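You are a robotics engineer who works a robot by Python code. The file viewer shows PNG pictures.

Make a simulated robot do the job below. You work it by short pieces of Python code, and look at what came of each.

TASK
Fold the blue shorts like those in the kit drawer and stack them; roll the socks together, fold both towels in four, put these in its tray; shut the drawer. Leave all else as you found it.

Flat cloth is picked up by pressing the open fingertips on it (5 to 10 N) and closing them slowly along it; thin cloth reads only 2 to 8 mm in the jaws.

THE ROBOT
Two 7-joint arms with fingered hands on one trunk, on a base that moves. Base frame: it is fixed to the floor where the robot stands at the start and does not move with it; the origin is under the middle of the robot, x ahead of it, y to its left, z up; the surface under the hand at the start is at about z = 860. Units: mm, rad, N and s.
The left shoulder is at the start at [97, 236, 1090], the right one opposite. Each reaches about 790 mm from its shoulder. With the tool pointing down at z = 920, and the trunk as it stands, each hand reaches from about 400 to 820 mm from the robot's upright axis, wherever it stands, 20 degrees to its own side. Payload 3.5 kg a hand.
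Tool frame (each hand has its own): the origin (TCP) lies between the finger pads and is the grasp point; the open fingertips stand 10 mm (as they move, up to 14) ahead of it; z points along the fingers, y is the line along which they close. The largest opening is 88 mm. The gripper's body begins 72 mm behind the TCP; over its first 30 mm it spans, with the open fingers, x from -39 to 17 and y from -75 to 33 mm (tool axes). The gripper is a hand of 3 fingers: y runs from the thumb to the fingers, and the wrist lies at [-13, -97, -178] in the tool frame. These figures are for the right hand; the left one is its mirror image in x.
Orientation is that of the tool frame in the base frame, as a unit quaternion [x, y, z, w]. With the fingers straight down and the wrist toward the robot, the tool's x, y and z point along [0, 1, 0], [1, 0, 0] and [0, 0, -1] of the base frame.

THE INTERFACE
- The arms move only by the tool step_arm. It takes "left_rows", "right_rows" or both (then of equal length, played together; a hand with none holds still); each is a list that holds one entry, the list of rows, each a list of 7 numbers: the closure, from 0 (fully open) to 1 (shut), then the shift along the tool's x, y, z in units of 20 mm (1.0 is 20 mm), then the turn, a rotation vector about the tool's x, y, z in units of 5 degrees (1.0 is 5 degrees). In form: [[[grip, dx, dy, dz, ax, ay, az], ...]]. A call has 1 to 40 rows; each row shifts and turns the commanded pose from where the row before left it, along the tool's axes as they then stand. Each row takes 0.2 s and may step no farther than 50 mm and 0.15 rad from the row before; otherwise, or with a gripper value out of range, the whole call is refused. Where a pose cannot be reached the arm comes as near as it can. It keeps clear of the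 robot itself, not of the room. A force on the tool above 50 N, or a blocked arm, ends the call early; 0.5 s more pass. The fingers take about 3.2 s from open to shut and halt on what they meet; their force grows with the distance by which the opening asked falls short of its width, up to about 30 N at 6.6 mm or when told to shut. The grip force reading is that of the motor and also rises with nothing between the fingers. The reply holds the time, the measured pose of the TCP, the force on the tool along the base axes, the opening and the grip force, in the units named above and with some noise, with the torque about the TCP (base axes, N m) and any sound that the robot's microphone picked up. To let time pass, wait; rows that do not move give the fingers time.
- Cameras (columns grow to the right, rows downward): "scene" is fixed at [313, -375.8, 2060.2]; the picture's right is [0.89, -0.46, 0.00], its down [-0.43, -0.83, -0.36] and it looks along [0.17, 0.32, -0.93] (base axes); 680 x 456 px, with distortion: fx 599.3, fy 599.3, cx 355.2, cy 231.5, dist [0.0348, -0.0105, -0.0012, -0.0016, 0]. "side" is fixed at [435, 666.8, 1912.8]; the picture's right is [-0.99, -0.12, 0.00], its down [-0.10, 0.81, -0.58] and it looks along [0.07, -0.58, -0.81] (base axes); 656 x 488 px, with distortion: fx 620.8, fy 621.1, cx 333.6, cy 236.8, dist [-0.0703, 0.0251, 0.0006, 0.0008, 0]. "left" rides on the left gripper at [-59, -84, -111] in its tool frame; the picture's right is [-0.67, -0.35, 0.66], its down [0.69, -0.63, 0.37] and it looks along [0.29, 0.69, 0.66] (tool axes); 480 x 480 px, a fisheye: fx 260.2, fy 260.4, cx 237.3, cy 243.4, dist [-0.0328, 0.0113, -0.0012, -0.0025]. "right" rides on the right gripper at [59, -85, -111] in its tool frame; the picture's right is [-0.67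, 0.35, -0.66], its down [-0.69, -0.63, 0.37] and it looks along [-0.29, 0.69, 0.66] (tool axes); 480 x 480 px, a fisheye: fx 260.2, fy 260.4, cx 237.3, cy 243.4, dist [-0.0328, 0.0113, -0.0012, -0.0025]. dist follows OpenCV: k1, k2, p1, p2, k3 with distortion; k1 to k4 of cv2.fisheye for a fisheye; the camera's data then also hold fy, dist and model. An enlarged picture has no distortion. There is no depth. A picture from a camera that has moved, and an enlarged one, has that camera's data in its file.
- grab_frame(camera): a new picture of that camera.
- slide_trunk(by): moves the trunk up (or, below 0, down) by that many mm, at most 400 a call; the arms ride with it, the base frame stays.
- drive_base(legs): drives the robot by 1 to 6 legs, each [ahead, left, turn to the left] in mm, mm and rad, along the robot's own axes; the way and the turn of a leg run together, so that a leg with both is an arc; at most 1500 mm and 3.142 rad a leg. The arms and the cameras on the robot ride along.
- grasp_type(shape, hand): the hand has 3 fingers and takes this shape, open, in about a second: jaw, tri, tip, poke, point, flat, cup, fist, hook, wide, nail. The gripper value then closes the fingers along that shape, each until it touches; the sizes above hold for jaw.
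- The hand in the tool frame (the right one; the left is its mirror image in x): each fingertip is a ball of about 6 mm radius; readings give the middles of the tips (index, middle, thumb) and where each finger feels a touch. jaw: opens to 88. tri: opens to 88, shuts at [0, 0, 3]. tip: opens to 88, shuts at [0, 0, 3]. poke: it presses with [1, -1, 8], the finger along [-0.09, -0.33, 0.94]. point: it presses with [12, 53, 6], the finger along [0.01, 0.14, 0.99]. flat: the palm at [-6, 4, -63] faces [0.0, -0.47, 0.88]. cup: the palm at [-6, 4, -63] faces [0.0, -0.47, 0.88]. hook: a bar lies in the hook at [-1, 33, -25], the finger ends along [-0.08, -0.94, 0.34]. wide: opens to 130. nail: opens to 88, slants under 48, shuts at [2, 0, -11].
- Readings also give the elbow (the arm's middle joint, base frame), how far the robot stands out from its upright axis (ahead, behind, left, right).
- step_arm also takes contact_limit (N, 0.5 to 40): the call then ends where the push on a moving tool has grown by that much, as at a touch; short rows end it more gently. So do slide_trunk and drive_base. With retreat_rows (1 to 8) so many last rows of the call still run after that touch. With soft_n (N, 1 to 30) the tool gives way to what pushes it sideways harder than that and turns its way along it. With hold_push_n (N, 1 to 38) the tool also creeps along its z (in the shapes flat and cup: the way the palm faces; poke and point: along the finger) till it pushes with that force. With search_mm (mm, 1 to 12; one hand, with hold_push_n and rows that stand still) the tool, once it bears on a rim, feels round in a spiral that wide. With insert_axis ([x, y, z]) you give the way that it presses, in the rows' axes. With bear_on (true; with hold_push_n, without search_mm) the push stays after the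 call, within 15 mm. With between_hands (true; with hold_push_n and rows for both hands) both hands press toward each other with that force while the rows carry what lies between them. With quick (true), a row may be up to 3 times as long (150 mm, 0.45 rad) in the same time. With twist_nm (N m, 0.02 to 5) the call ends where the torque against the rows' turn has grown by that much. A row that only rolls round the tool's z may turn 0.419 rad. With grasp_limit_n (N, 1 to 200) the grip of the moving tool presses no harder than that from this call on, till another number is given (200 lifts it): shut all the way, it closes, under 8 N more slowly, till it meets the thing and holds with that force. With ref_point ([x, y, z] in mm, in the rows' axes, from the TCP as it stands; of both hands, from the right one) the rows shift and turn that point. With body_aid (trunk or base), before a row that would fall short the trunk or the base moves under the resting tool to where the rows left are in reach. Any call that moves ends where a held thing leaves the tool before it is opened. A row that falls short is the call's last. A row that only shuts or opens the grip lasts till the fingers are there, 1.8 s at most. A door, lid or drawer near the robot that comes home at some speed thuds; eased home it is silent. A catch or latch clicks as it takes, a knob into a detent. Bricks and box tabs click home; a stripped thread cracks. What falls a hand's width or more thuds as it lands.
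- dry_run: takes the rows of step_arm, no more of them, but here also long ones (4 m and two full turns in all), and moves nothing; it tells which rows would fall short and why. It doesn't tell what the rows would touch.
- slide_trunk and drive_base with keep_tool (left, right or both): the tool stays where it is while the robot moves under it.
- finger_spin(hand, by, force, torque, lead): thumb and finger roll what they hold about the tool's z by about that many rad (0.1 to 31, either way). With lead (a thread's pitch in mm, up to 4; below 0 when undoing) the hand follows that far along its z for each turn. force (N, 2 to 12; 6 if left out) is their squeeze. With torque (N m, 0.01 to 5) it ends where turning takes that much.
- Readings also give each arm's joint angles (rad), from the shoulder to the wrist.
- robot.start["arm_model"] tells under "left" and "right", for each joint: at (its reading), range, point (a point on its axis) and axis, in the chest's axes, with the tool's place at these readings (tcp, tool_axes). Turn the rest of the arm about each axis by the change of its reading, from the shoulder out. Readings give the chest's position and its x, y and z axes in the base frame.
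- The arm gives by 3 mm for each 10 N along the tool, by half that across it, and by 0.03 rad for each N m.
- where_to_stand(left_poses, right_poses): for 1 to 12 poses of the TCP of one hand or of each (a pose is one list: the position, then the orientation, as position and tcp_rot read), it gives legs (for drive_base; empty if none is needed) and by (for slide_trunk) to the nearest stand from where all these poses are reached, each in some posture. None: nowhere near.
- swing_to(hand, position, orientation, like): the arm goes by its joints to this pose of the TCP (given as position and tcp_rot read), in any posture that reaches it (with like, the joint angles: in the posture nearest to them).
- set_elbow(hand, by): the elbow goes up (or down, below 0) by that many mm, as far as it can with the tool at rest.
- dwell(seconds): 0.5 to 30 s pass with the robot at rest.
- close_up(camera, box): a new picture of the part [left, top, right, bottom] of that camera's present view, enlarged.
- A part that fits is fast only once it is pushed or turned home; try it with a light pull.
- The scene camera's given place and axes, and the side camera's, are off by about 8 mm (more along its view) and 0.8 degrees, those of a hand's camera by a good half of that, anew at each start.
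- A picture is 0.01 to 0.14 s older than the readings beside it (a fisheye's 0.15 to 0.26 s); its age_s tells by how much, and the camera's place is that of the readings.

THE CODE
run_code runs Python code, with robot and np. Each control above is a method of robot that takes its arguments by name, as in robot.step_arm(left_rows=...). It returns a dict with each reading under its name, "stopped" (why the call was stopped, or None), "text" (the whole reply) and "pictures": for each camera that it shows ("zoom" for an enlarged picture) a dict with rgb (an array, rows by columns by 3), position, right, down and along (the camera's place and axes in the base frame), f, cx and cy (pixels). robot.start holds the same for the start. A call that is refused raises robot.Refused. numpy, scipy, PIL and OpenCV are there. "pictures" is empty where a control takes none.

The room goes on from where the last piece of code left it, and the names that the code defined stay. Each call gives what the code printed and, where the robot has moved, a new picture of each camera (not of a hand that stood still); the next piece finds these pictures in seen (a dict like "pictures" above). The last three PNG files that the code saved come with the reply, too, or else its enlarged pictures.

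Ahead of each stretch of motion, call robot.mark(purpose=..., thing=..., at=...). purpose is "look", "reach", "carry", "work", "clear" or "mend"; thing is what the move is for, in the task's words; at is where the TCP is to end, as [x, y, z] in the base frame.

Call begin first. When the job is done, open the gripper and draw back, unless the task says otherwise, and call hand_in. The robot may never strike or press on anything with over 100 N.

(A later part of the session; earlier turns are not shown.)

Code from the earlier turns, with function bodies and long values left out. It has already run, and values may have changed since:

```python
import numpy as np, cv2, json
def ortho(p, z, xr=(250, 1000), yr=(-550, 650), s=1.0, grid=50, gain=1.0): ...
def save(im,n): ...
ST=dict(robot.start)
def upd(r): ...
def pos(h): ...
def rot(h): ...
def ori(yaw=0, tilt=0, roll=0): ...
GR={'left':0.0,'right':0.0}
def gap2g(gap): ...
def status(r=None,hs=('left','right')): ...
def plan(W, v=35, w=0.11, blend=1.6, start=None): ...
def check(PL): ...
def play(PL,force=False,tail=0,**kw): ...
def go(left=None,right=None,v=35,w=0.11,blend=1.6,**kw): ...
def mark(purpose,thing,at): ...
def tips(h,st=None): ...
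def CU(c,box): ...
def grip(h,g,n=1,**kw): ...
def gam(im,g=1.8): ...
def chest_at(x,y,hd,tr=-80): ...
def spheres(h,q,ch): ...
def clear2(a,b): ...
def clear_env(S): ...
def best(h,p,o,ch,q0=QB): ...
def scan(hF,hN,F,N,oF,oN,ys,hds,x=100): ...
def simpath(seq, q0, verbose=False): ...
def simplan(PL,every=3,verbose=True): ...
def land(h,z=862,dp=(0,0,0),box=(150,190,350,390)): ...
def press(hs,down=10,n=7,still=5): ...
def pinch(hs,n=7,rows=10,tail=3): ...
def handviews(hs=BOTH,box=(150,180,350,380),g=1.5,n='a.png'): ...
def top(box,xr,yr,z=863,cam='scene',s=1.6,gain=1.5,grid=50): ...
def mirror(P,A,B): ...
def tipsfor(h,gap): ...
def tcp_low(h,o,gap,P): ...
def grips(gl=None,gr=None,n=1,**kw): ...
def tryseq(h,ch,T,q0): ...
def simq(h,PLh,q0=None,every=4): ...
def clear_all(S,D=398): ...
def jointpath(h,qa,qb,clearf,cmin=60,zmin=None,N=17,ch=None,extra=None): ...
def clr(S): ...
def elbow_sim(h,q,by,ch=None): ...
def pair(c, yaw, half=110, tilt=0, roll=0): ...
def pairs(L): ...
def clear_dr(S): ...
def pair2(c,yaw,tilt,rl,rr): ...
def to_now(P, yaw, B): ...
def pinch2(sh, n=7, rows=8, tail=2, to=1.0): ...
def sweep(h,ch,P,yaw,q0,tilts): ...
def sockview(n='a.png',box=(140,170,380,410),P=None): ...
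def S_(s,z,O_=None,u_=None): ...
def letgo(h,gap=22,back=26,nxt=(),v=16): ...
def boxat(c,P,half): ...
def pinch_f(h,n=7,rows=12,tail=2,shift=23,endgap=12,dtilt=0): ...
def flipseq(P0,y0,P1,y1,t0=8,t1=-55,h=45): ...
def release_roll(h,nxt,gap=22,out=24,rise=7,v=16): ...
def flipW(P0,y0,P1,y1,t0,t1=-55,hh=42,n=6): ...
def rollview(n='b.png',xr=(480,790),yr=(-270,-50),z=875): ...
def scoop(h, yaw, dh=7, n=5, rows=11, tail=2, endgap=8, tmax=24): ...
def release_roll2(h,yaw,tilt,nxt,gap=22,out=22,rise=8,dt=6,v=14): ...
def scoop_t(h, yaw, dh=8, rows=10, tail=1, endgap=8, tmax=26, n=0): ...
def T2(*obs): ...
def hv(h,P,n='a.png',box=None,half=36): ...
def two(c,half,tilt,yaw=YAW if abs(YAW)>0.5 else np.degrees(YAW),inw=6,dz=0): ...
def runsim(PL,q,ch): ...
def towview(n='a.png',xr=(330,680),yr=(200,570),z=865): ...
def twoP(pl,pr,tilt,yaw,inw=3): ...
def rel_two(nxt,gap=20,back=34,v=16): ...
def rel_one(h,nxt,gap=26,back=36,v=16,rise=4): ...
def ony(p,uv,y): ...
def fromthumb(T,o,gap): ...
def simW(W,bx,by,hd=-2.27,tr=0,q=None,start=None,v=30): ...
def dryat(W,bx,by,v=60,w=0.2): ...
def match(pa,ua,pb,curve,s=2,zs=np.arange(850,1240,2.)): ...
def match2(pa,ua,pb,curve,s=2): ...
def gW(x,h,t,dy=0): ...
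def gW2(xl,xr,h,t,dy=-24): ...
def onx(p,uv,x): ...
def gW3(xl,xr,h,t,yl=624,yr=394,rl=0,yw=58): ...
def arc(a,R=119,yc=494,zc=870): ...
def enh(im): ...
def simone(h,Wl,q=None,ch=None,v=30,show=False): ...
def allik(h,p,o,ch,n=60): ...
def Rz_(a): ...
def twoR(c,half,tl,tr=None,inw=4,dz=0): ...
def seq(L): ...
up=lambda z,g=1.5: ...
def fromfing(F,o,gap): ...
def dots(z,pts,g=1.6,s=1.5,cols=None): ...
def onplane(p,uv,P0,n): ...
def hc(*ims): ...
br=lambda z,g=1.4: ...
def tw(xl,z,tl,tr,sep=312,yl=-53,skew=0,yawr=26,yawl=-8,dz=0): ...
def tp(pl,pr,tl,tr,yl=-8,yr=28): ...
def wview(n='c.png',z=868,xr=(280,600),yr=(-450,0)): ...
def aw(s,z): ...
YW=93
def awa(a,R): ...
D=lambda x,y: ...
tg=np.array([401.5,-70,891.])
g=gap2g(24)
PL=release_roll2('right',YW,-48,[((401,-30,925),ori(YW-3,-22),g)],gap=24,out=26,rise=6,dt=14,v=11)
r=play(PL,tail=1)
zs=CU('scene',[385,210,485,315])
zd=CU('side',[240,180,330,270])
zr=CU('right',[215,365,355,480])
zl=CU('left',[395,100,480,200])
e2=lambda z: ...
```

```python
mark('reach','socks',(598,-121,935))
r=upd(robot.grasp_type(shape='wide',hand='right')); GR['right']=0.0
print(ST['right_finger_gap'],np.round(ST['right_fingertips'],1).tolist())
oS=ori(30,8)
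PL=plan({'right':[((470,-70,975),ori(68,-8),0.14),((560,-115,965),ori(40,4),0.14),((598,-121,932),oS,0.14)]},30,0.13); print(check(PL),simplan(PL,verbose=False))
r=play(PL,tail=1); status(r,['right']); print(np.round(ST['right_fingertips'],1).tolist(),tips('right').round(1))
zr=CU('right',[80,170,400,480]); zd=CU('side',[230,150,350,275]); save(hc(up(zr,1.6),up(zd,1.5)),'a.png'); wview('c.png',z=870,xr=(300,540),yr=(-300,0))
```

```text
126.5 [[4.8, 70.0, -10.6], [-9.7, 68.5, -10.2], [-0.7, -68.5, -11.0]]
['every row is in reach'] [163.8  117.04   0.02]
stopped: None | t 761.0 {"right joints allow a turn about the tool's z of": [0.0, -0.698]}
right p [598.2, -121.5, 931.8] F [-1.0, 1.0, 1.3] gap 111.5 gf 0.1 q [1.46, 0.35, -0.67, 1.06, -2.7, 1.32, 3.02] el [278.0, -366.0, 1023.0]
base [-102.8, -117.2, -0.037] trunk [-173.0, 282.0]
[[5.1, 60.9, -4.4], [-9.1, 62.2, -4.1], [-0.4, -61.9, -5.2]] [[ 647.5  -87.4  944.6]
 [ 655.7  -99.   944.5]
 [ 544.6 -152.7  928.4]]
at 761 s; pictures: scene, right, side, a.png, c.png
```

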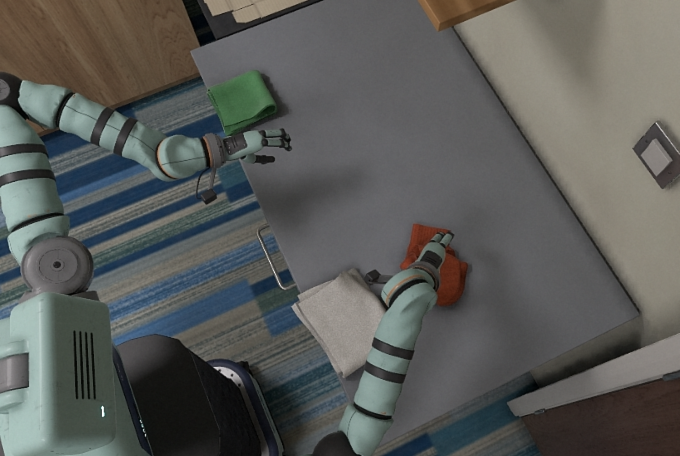

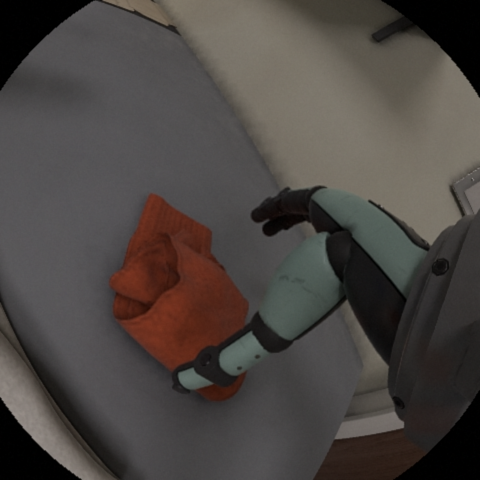

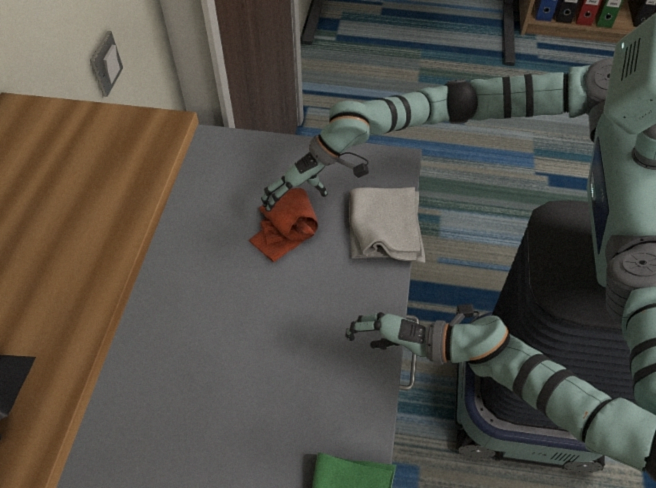

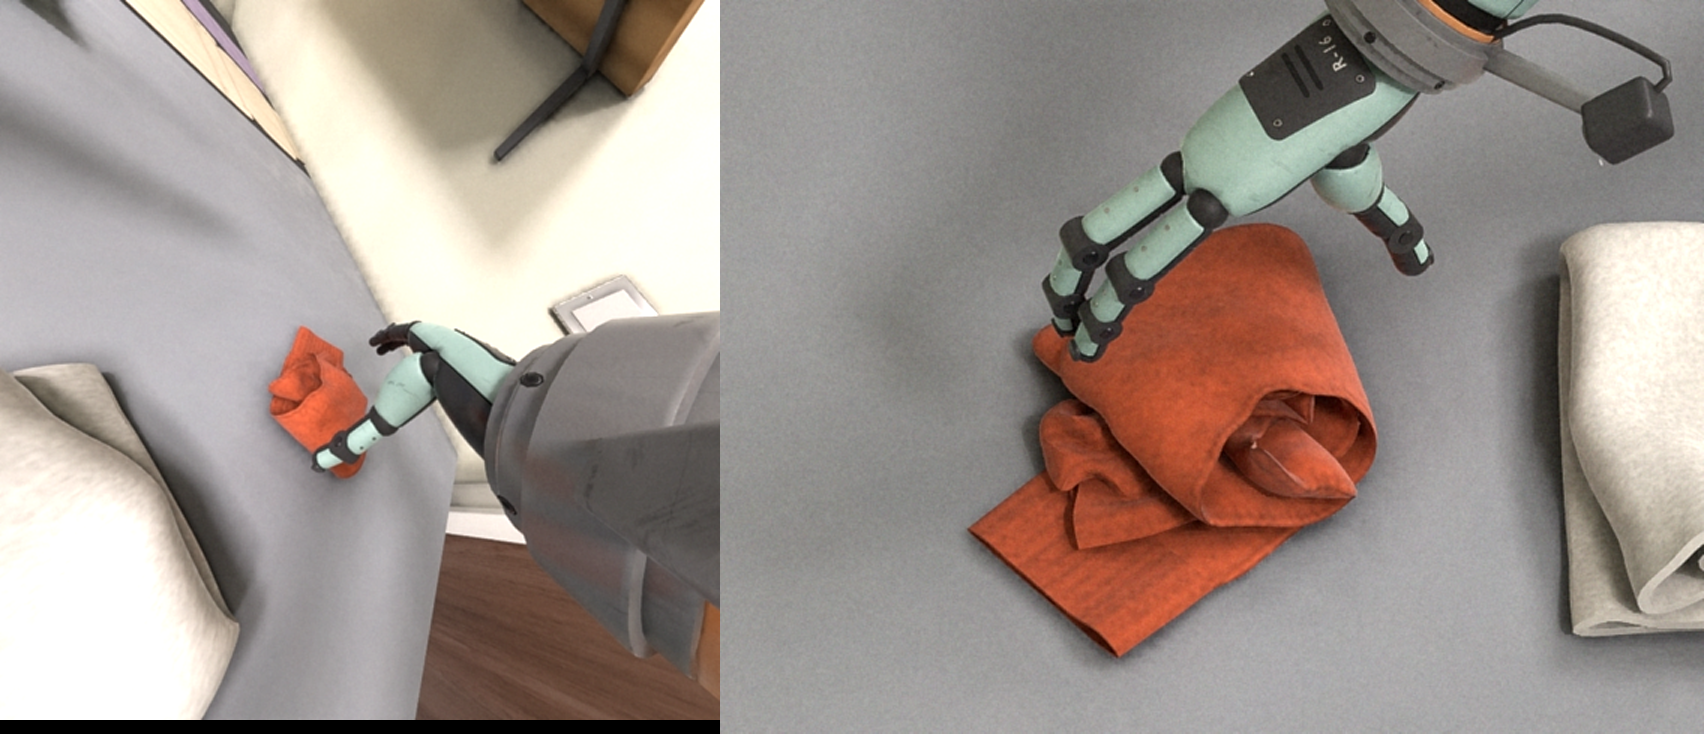

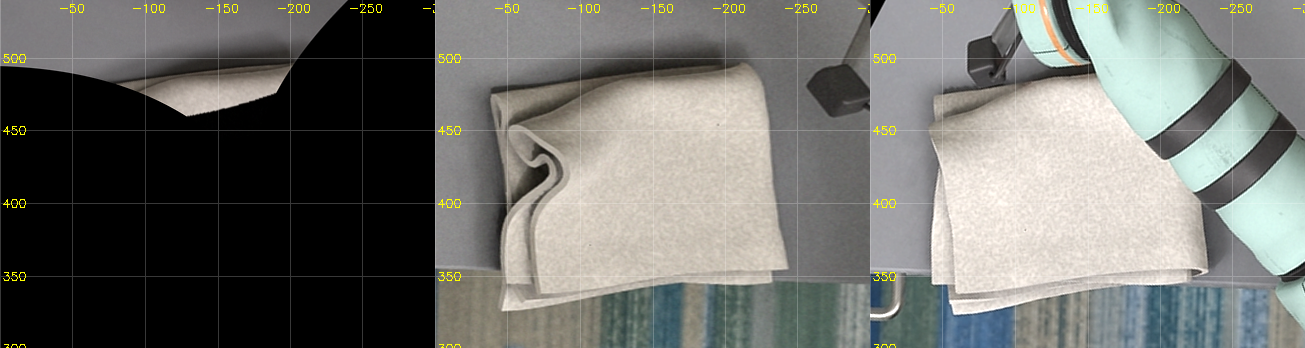

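```python
gW=lambda gap: float(np.clip(1-gap/130,0,1))
def zoff(gap): return float(np.interp(gap,[0,60,88,111.5,126.5],[3,3,1.8,-4.6,-10.5]))
def ft(F,T,yaw=None):
    F=np.array(F,float);T=np.array(T,float); d=F-T; L=np.linalg.norm(d); gap=L-12
    o=ori(np.degrees(np.arctan2(d[1],d[0])) if yaw is None else yaw,np.degrees(np.arcsin(d[2]/L)))
    return ((F+T)/2-o.apply([-1,0,zoff(gap)]),o,gW(gap))
YS=32; dS=np.array([np.cos(np.radians(YS)),np.sin(np.radians(YS)),0]); R0s=np.array([561,-143,0.])
def sk(s,z): return R0s+dS*s+[0,0,z]
Wd=[ft(sk(88,915),sk(-19,895)),ft(sk(79,887),sk(-17,871))]
Wc=[ft(sk(79-6*t,886+2*t),sk(-17+(73-29+17)*t,870.5)) for t in (0.25,0.5,0.75,1)]
for w in Wd+Wc: print(w[0].round(1),round(np.degrees(np.arcsin(w[1].apply([0,1,0])[2])),1),round(130*(1-w[2]),1))
Wu=[((610,-112,960),ori(45,20),1),((560,-140,1040),ori(70,15),1),((480,-200,1050),ori(85,12),1)]
PL=plan({'right':Wd+Wc+Wu},14,0.1); print(len(PL['right']),check(PL))
q_,*rr=simone('right',Wd+Wc+Wu,show=True); print(rr)
```

```text
[ 589.8 -123.8  904.4] 10.6 96.9
[ 586.5 -125.9  880.9] 9.5 85.3
[ 592.2 -122.4  881.1] 11.4 68.8
[ 597.8 -118.8  881.7] 14.8 52.6
[ 603.4 -115.3  881.8] 20.4 36.8
[ 608.8 -112.   881.8] 31.1 21.9
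29 ['every row is in reach']
0 [ 593. -122.  926.] [ 1.41  0.33 -0.61  1.09 -2.75  1.33  2.98]
3 [ 596. -120.  881.] [ 1.28  0.29 -0.56  1.11 -2.78  1.15  2.98]
6 [ 605. -114.  882.] [ 1.17  0.24 -0.46  1.17 -2.84  0.97  2.98]
9 [ 609. -112.  896.] [ 1.15  0.24 -0.43  1.19 -2.77  0.88  2.93]
12 [ 610. -112.  942.] [ 1.33  0.31 -0.47  1.08 -2.53  1.06  2.72]
15 [ 598. -119.  980.] [ 1.44  0.37 -0.48  1.02 -2.34  1.22  2.48]
18 [ 578. -130. 1011.] [ 1.51  0.42 -0.48  0.99 -2.2   1.39  2.25]
21 [ 554. -145. 1040.] [ 1.57  0.48 -0.5   0.97 -2.09  1.56  2.05]
24 [ 502. -184. 1047.] [ 1.49  0.62 -0.5   1.19 -2.    1.74  1.94]
[0.02, 1.5, np.float64(0.09), 43, 27]
at 761 s; pictures: scene, side
```

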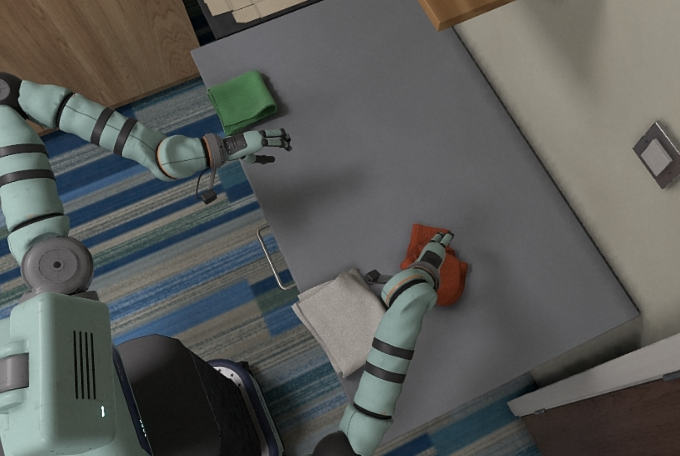

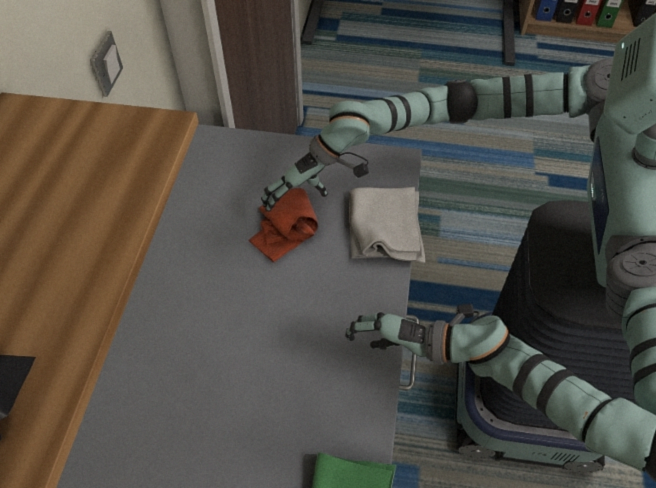

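```python
YS=34; dS=np.array([np.cos(np.radians(YS)),np.sin(np.radians(YS)),0]); R0s=np.array([561.5,-144,0.])
Wd=[ft(sk(86,914),sk(-20,895)),ft(sk(80,887),sk(-17,871))]
mark('reach','socks',Wd[-1][0])
r=go(right=Wd,v=11,tail=2,grasp_limit_n=12); status(r,['right']); print(tips('right').round(1),r.get('right_touch'))
zr=CU('right',[110,170,330,420]); zd=CU('side',[240,180,335,270]); zl=CU('left',[395,90,480,200]); save(hc(up(zr,1.8),up(zd,1.6)),'a.png'); save(e2(zl),'b.png')
```

```text
stopped: None | t 763.3 {'left_mean force': [2.13, -0.22, 2.23], 'right_mean force': [-0.12, 0.36, 0.91], "right joints allow a turn about the tool's z of": [0.0, -0.698]}
right p [587.2, -125.6, 881.0] F [-0.2, 0.2, 0.9] gap 87.0 gf 0.0 q [1.32, 0.36, -0.66, 1.14, -2.68, 1.21, 2.97] el [264.0, -380.0, 984.0]
base [-102.8, -117.2, -0.035] trunk [-173.0, 282.0]
[[ 623.4  -95.4  885.9]
 [ 632.8 -105.4  885.8]
 [ 546.8 -153.4  871.8]] None
at 763 s; pictures: scene, right, side, a.png, b.png
```

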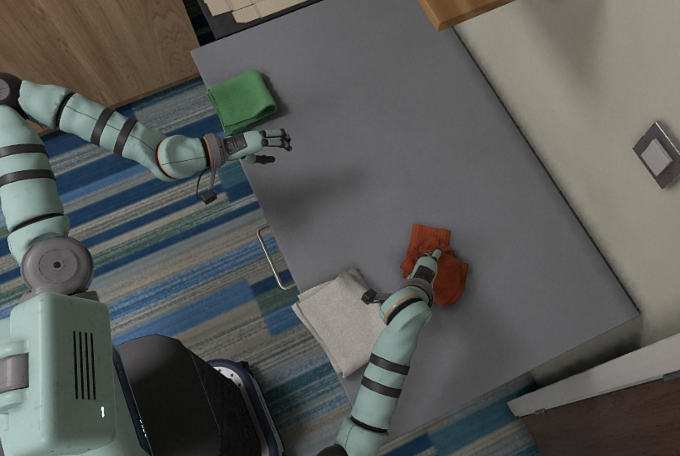

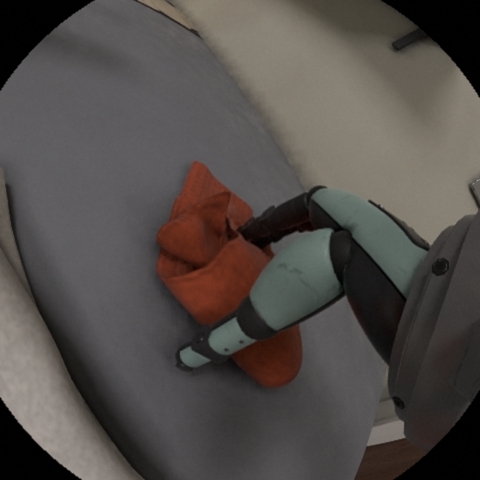

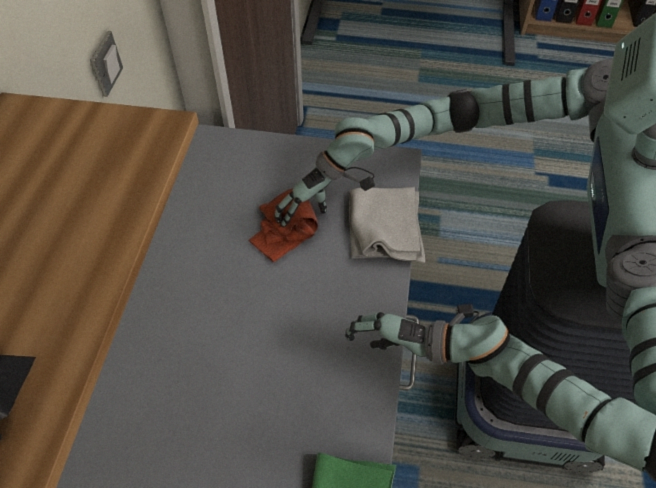

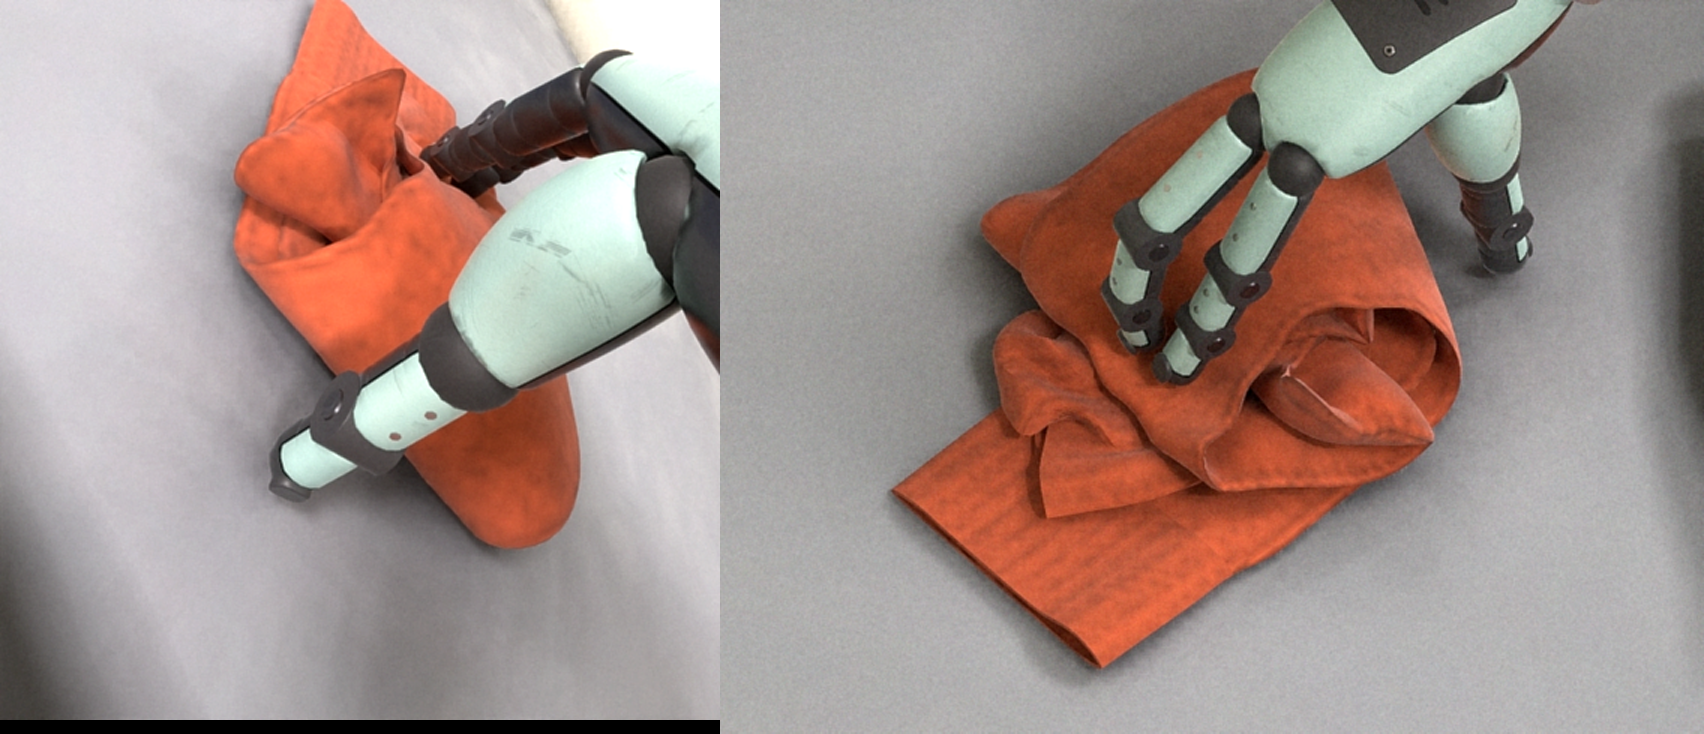

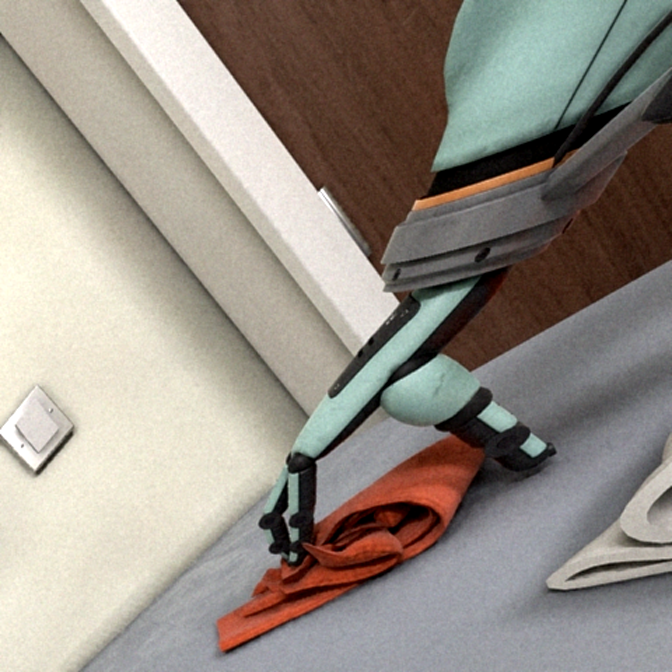

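```python
PL=[ft(sk(80-4*t,883.5-0.5*t),sk(-17+33*t,870.5)) for t in np.linspace(0,1,8)[1:]]
PL=[(p,o,gW(130*(1-g)-4)) for p,o,g in PL]
mark('work','socks',PL[-1][0])
r=play({'right':PL},tail=1); status(r,['right']); print(tips('right').round(1),r.get('right_touch'))
zr=CU('right',[110,150,330,400]); zd=CU('side',[240,180,335,270]); zl=CU('left',[395,110,480,200]); save(hc(up(zr,1.8),up(zd,1.6)),'a.png'); save(e2(zl),'b.png')
```

```text
stopped: None | t 765.4 {"right joints allow a turn about the tool's z of": [0.0, -0.698]}
right p [597.9, -117.5, 880.3] F [-1.8, -0.8, 0.4] gap 35.4 gf 5.4 q [1.33, 0.32, -0.64, 1.08, -2.68, 1.15, 2.97] el [265.0, -369.0, 983.0]
base [-102.8, -117.2, -0.035] trunk [-173.0, 282.0]
[[ 613.9 -102.4  881. ]
 [ 624.5 -110.6  883.7]
 [ 584.7 -125.7  876. ]] None
at 765 s; pictures: scene, right, side, a.png, b.png
```

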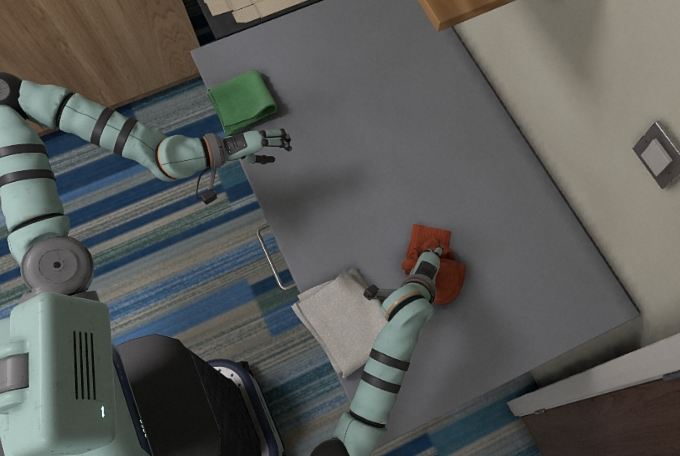

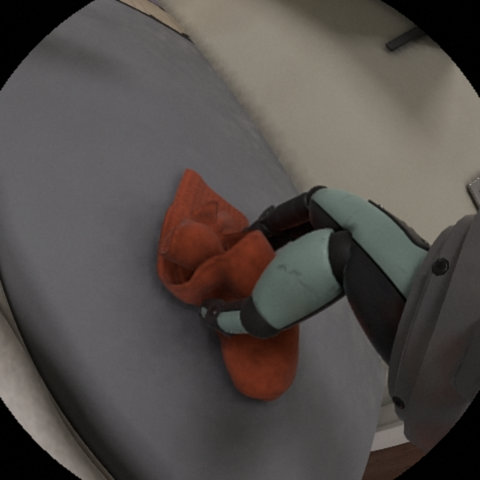

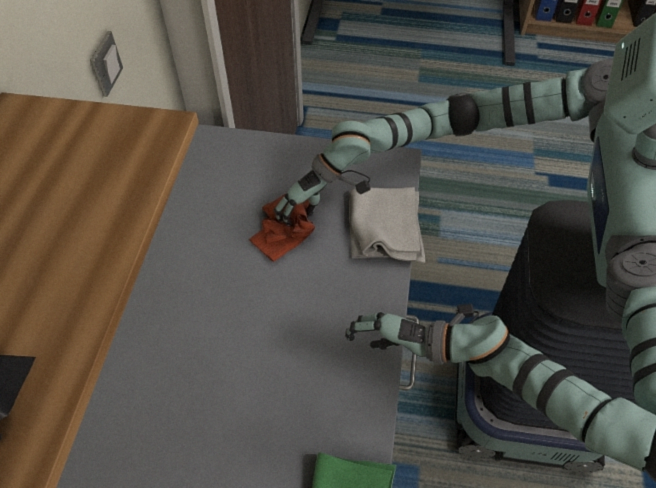

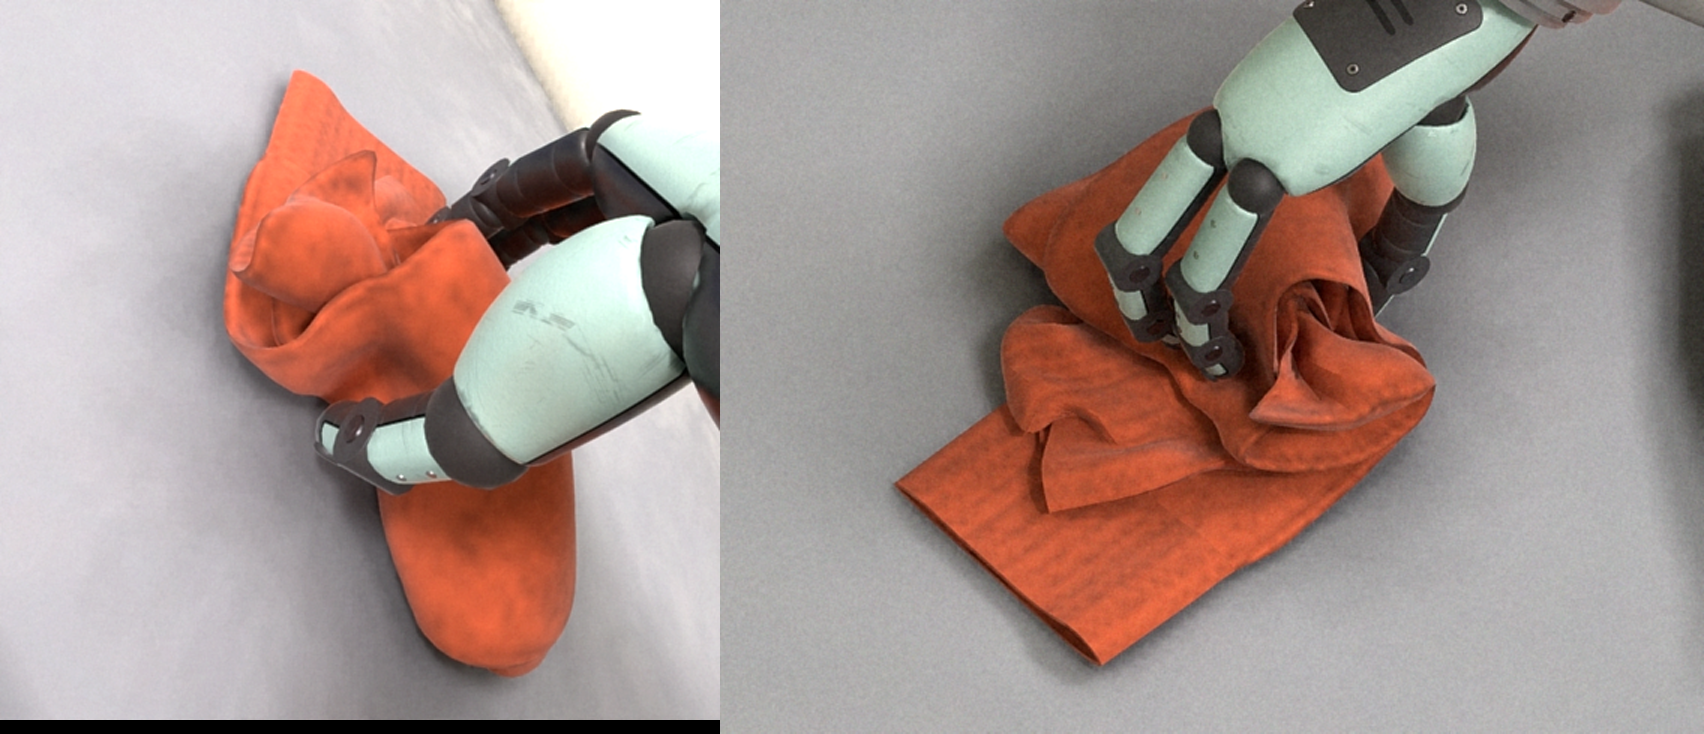

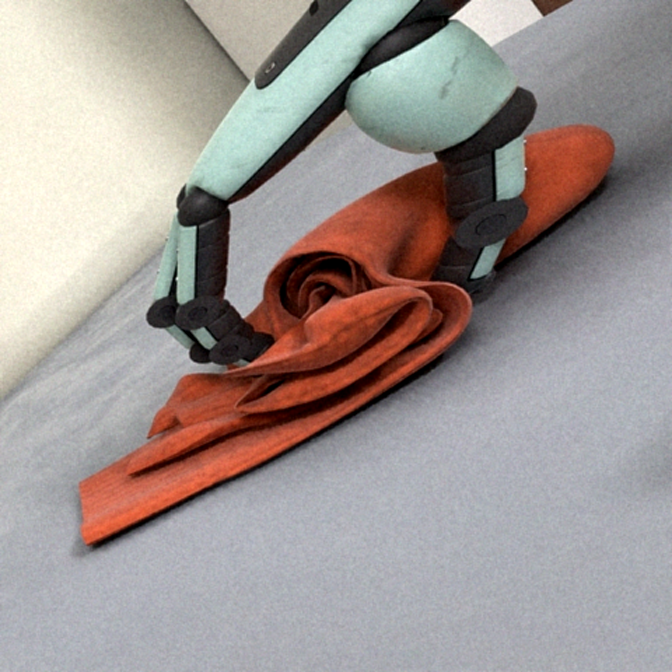

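```python
p=pos('right'); t0=np.degrees(np.arcsin(rot('right').apply([0,1,0])[2])); print(t0,GR['right'])
PL=[(p+dS*2*t+[0,0,-1.5*t],ori(YS,t0+6*t),GR['right']+(0.9-GR['right'])*t) for t in (0.25,0.5,0.75,1)]
PL[-1]=(PL[-1][0],PL[-1][1],1.0)
r=play({'right':PL},tail=2,grasp_limit_n=13); status(r,['right']); print(tips('right').round(1),np.round(ST['right_fingertips'],1).tolist())
zl0=CU('left',[395,110,480,200])
if ST['right_finger_gap']>10:
    mark('carry','socks',(612,-108,935))
    r=go(right=[((605,-113,900),ori(YS+2,t0+4),1),((612,-108,935),ori(YS+6,t0),1)],v=14,tail=1); status(r,['right']); print(np.round(ST['right_fingertips'],1).tolist())
zr=CU('right',[100,150,340,420]); zd=CU('side',[230,160,340,270]); zl=CU('left',[385,85,480,200]); save(hc(up(zr,1.8),up(zd,1.6)),'a.png'); save(hc(e2(zl0),e2(zl)),'b.png')
```

```text
11.698848826221775 0.6516288203026441
stopped: None | t 768.4 {'left_mean force': [2.11, -0.19, 2.22], 'right_mean force': [0.03, -0.19, 1.11], "right joints allow a turn about the tool's z of": [0.0, -0.873]}
right p [599.9, -116.2, 879.6] F [0.1, 0.1, 2.0] gap 8.2 gf 0.1 q [1.26, 0.32, -0.6, 1.15, -2.7, 1.04, 3.0] el [256.0, -377.0, 965.0]
base [-102.8, -117.2, -0.035] trunk [-173.0, 282.0]
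[[ 605.3 -105.5  877.8]
 [ 615.1 -116.6  878.4]
 [ 586.6 -125.   871.4]] [[5.8, 9.4, 4.9], [-8.9, 11.4, 4.9], [0.2, -17.7, 3.0]]
at 769 s; pictures: scene, right, side, a.png, b.png
```

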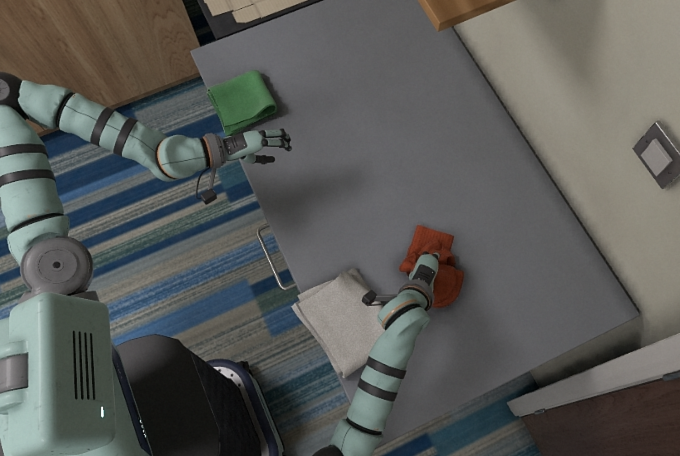

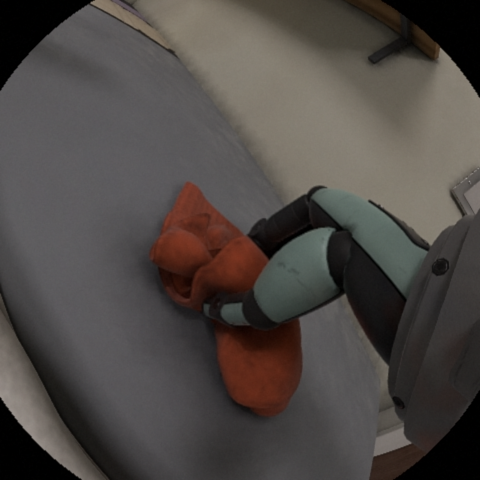

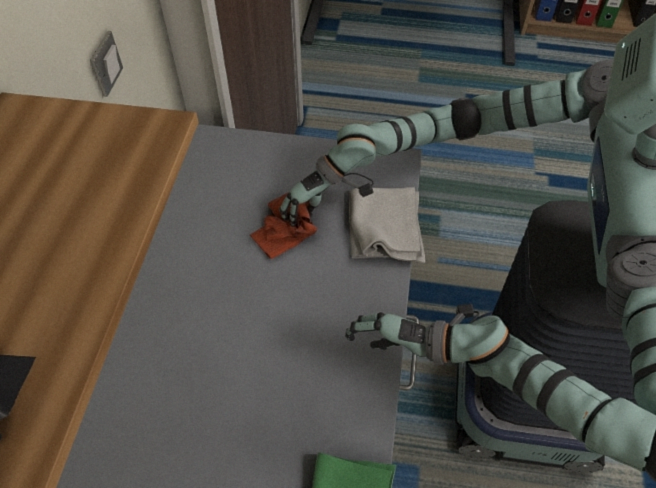

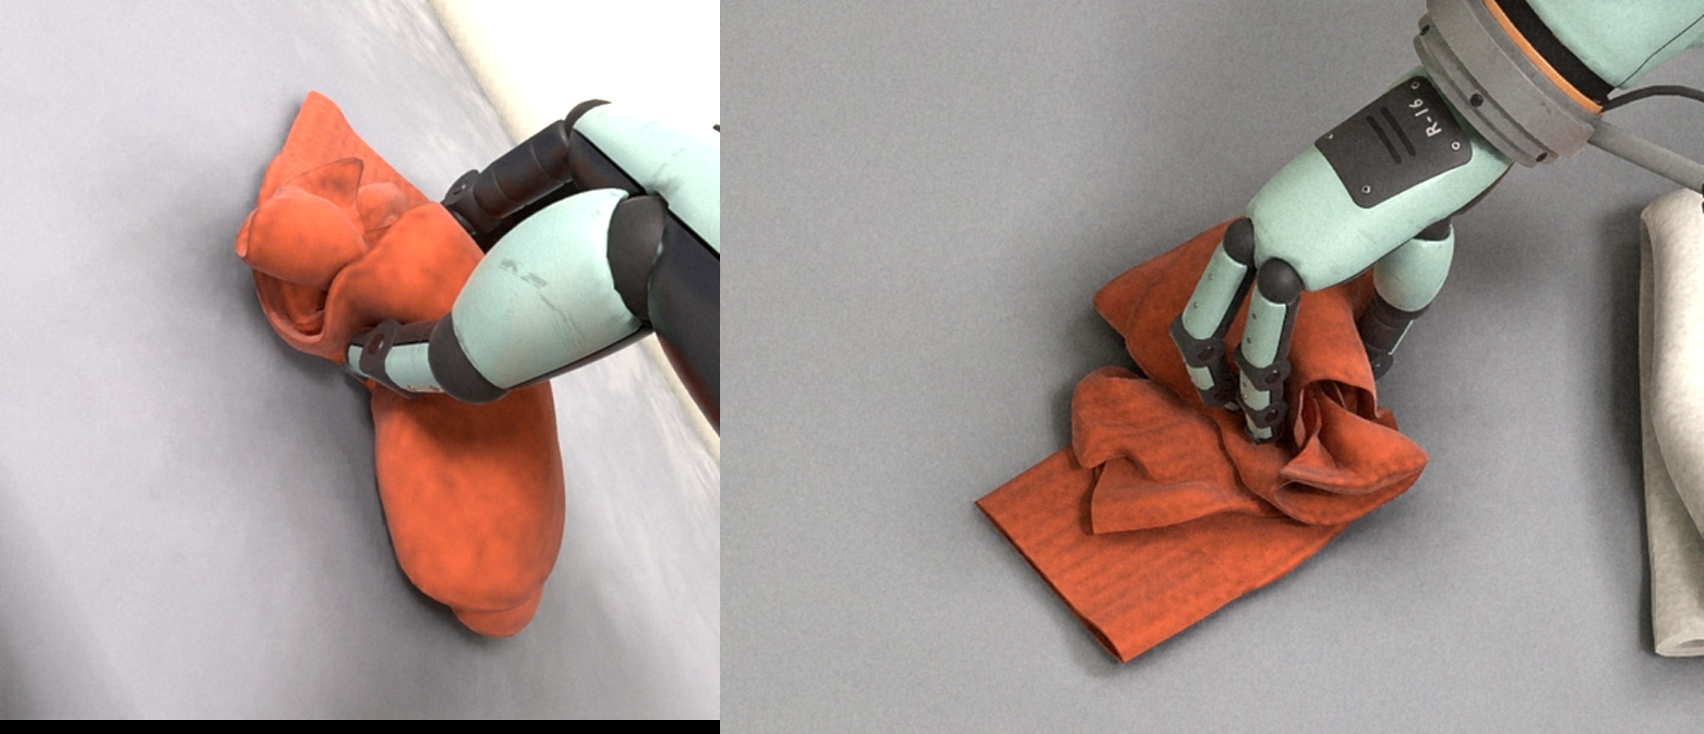

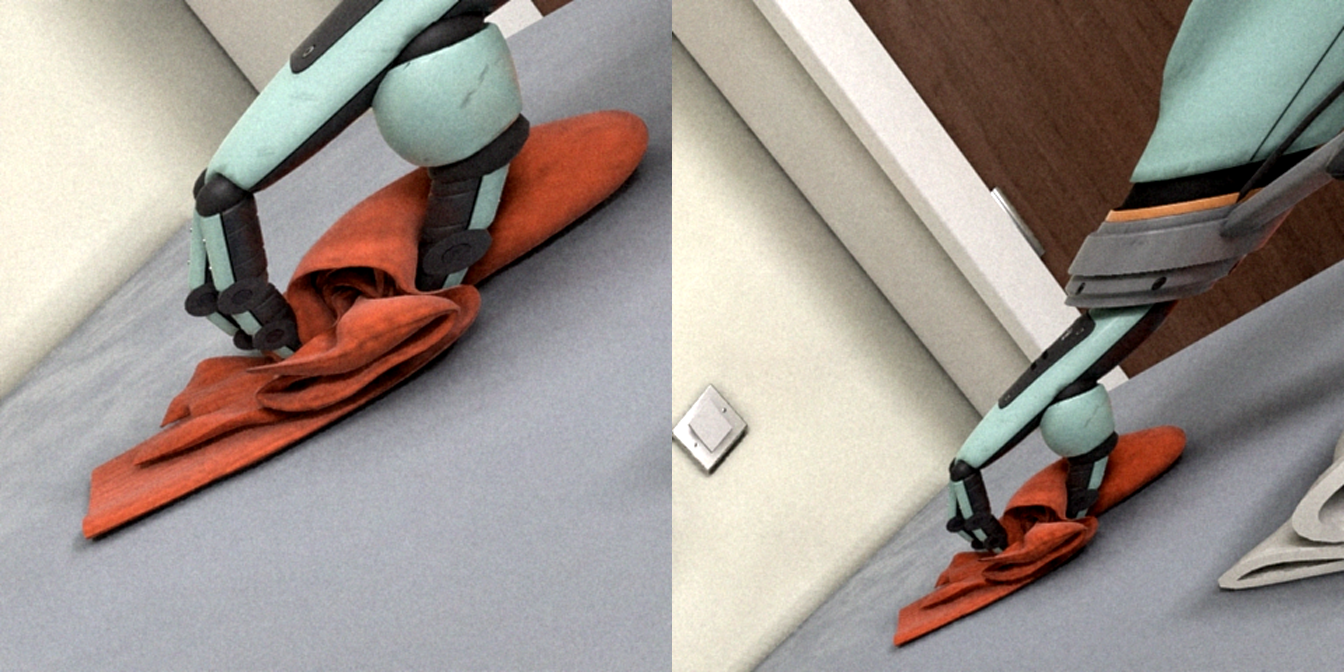

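```python
r=upd(robot.dwell(seconds=0.5)); status(r,['right']); print(tips('right').round(1),np.round(ST['right_fingertips'],1).tolist())
zr=CU('right',[130,190,310,370]); zd=CU('side',[250,185,330,260]); save(hc(up(zr,1.8),up(zd,1.6)),'a.png')
```

```text
stopped: None | t 771.1 {'left_mean force': [2.08, -0.18, 2.24], 'right_mean force': [0.08, 0.17, 2.27]}
right p [600.0, -116.3, 879.7] F [-0.1, 0.0, 2.2] gap 1.7 gf 13.0 q [1.26, 0.32, -0.6, 1.15, -2.71, 1.04, 3.0] el [256.0, -377.0, 965.0]
base [-102.8, -117.2, -0.035] trunk [-173.0, 282.0]
[[ 596.5 -106.5  876.7]
 [ 611.7 -118.7  877.5]
 [ 586.9 -126.3  870.6]] [[10.1, 1.6, 3.6], [-8.5, 7.3, 4.6], [-0.9, -18.4, 3.8]]
at 771 s; pictures: scene, right, side, a.png
```

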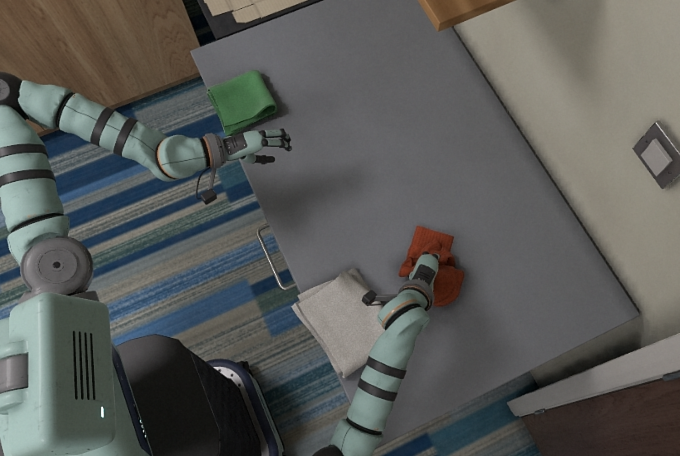

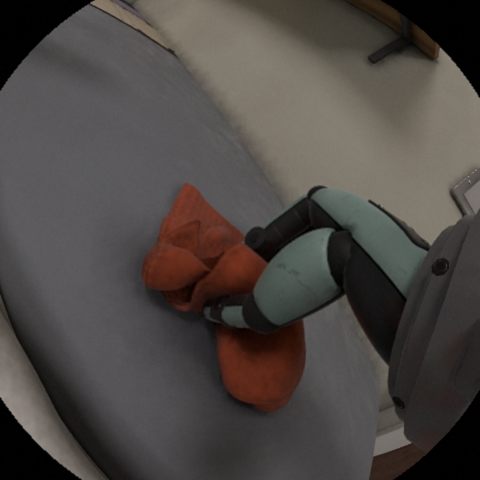

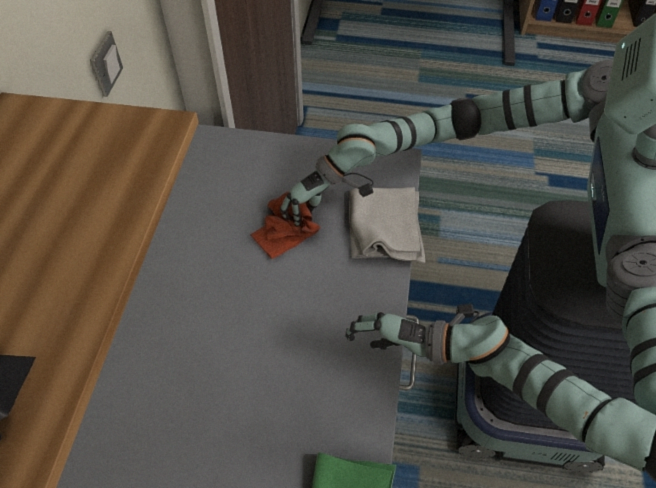

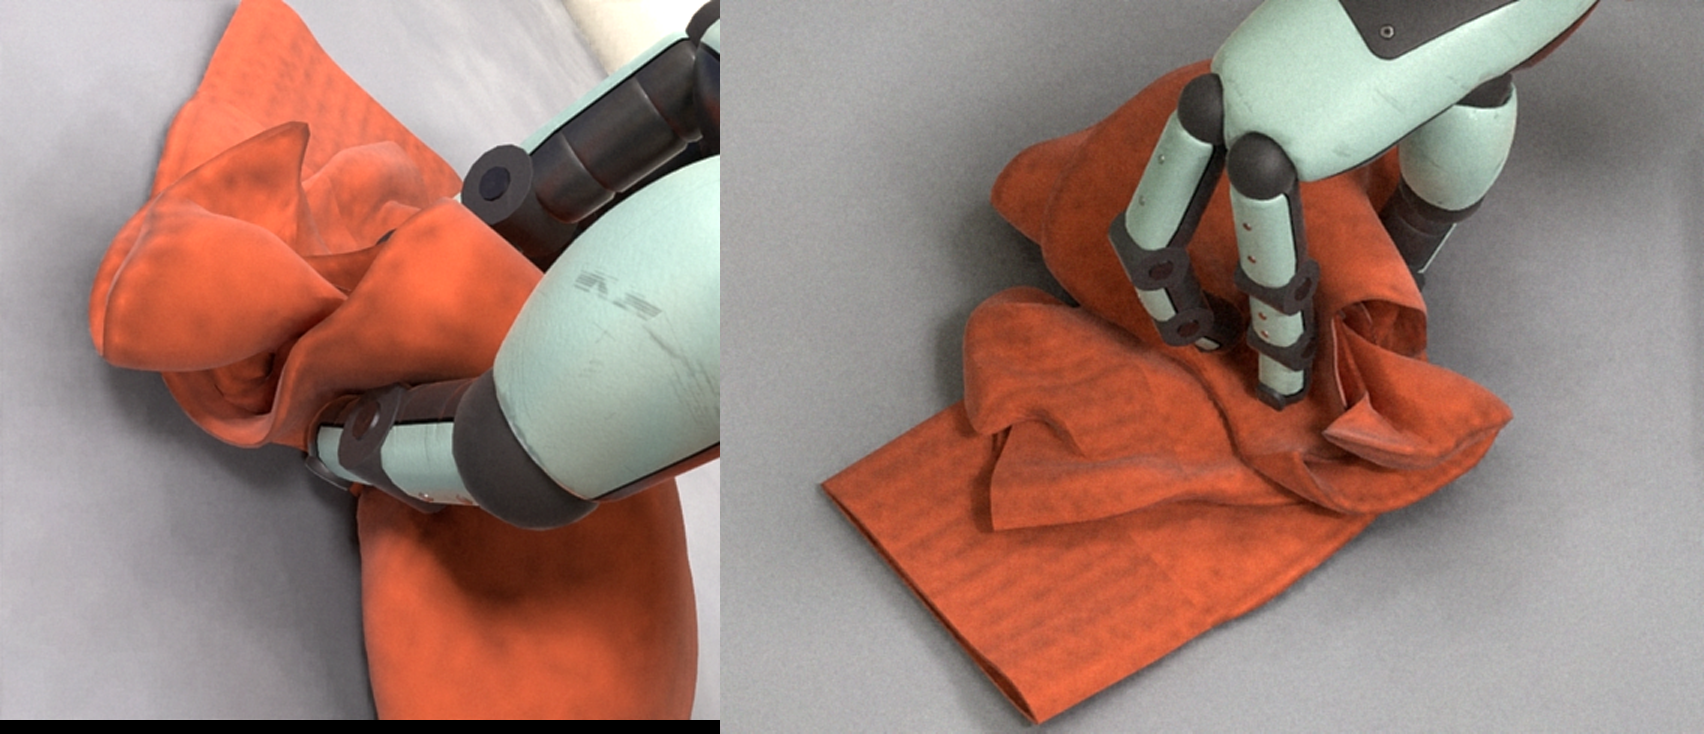

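```python
mark('carry','socks',(620,-102,960))
r=go(right=[((604,-114,905),ori(YS+2,15),1),((618,-103,960),ori(YS+8,8),1)],v=14,tail=1); status(r,['right']); print(np.round(ST['right_fingertips'],1).tolist())
zr=CU('right',[100,170,340,420]); zd=CU('side',[230,150,340,265]); zl=CU('left',[360,70,480,200]); save(hc(up(zr,1.8),up(zd,1.6)),'a.png'); save(e2(zl),'b.png')
```

```text
stopped: None | t 773.4 {"right joints allow a turn about the tool's z of": [0.175, -0.175]}
right p [618.6, -103.6, 958.6] F [-0.4, -0.3, -2.0] gap 1.0 gf 13.1 q [1.61, 0.27, -0.61, 0.73, -2.43, 1.25, 2.63] el [285.0, -329.0, 1063.0]
base [-102.8, -117.2, -0.035] trunk [-173.0, 282.0]
[[8.3, 0.2, 3.2], [-8.5, 7.3, 4.6], [-0.9, -18.4, 3.8]]
at 773 s; pictures: scene, right, side, a.png, b.png
```

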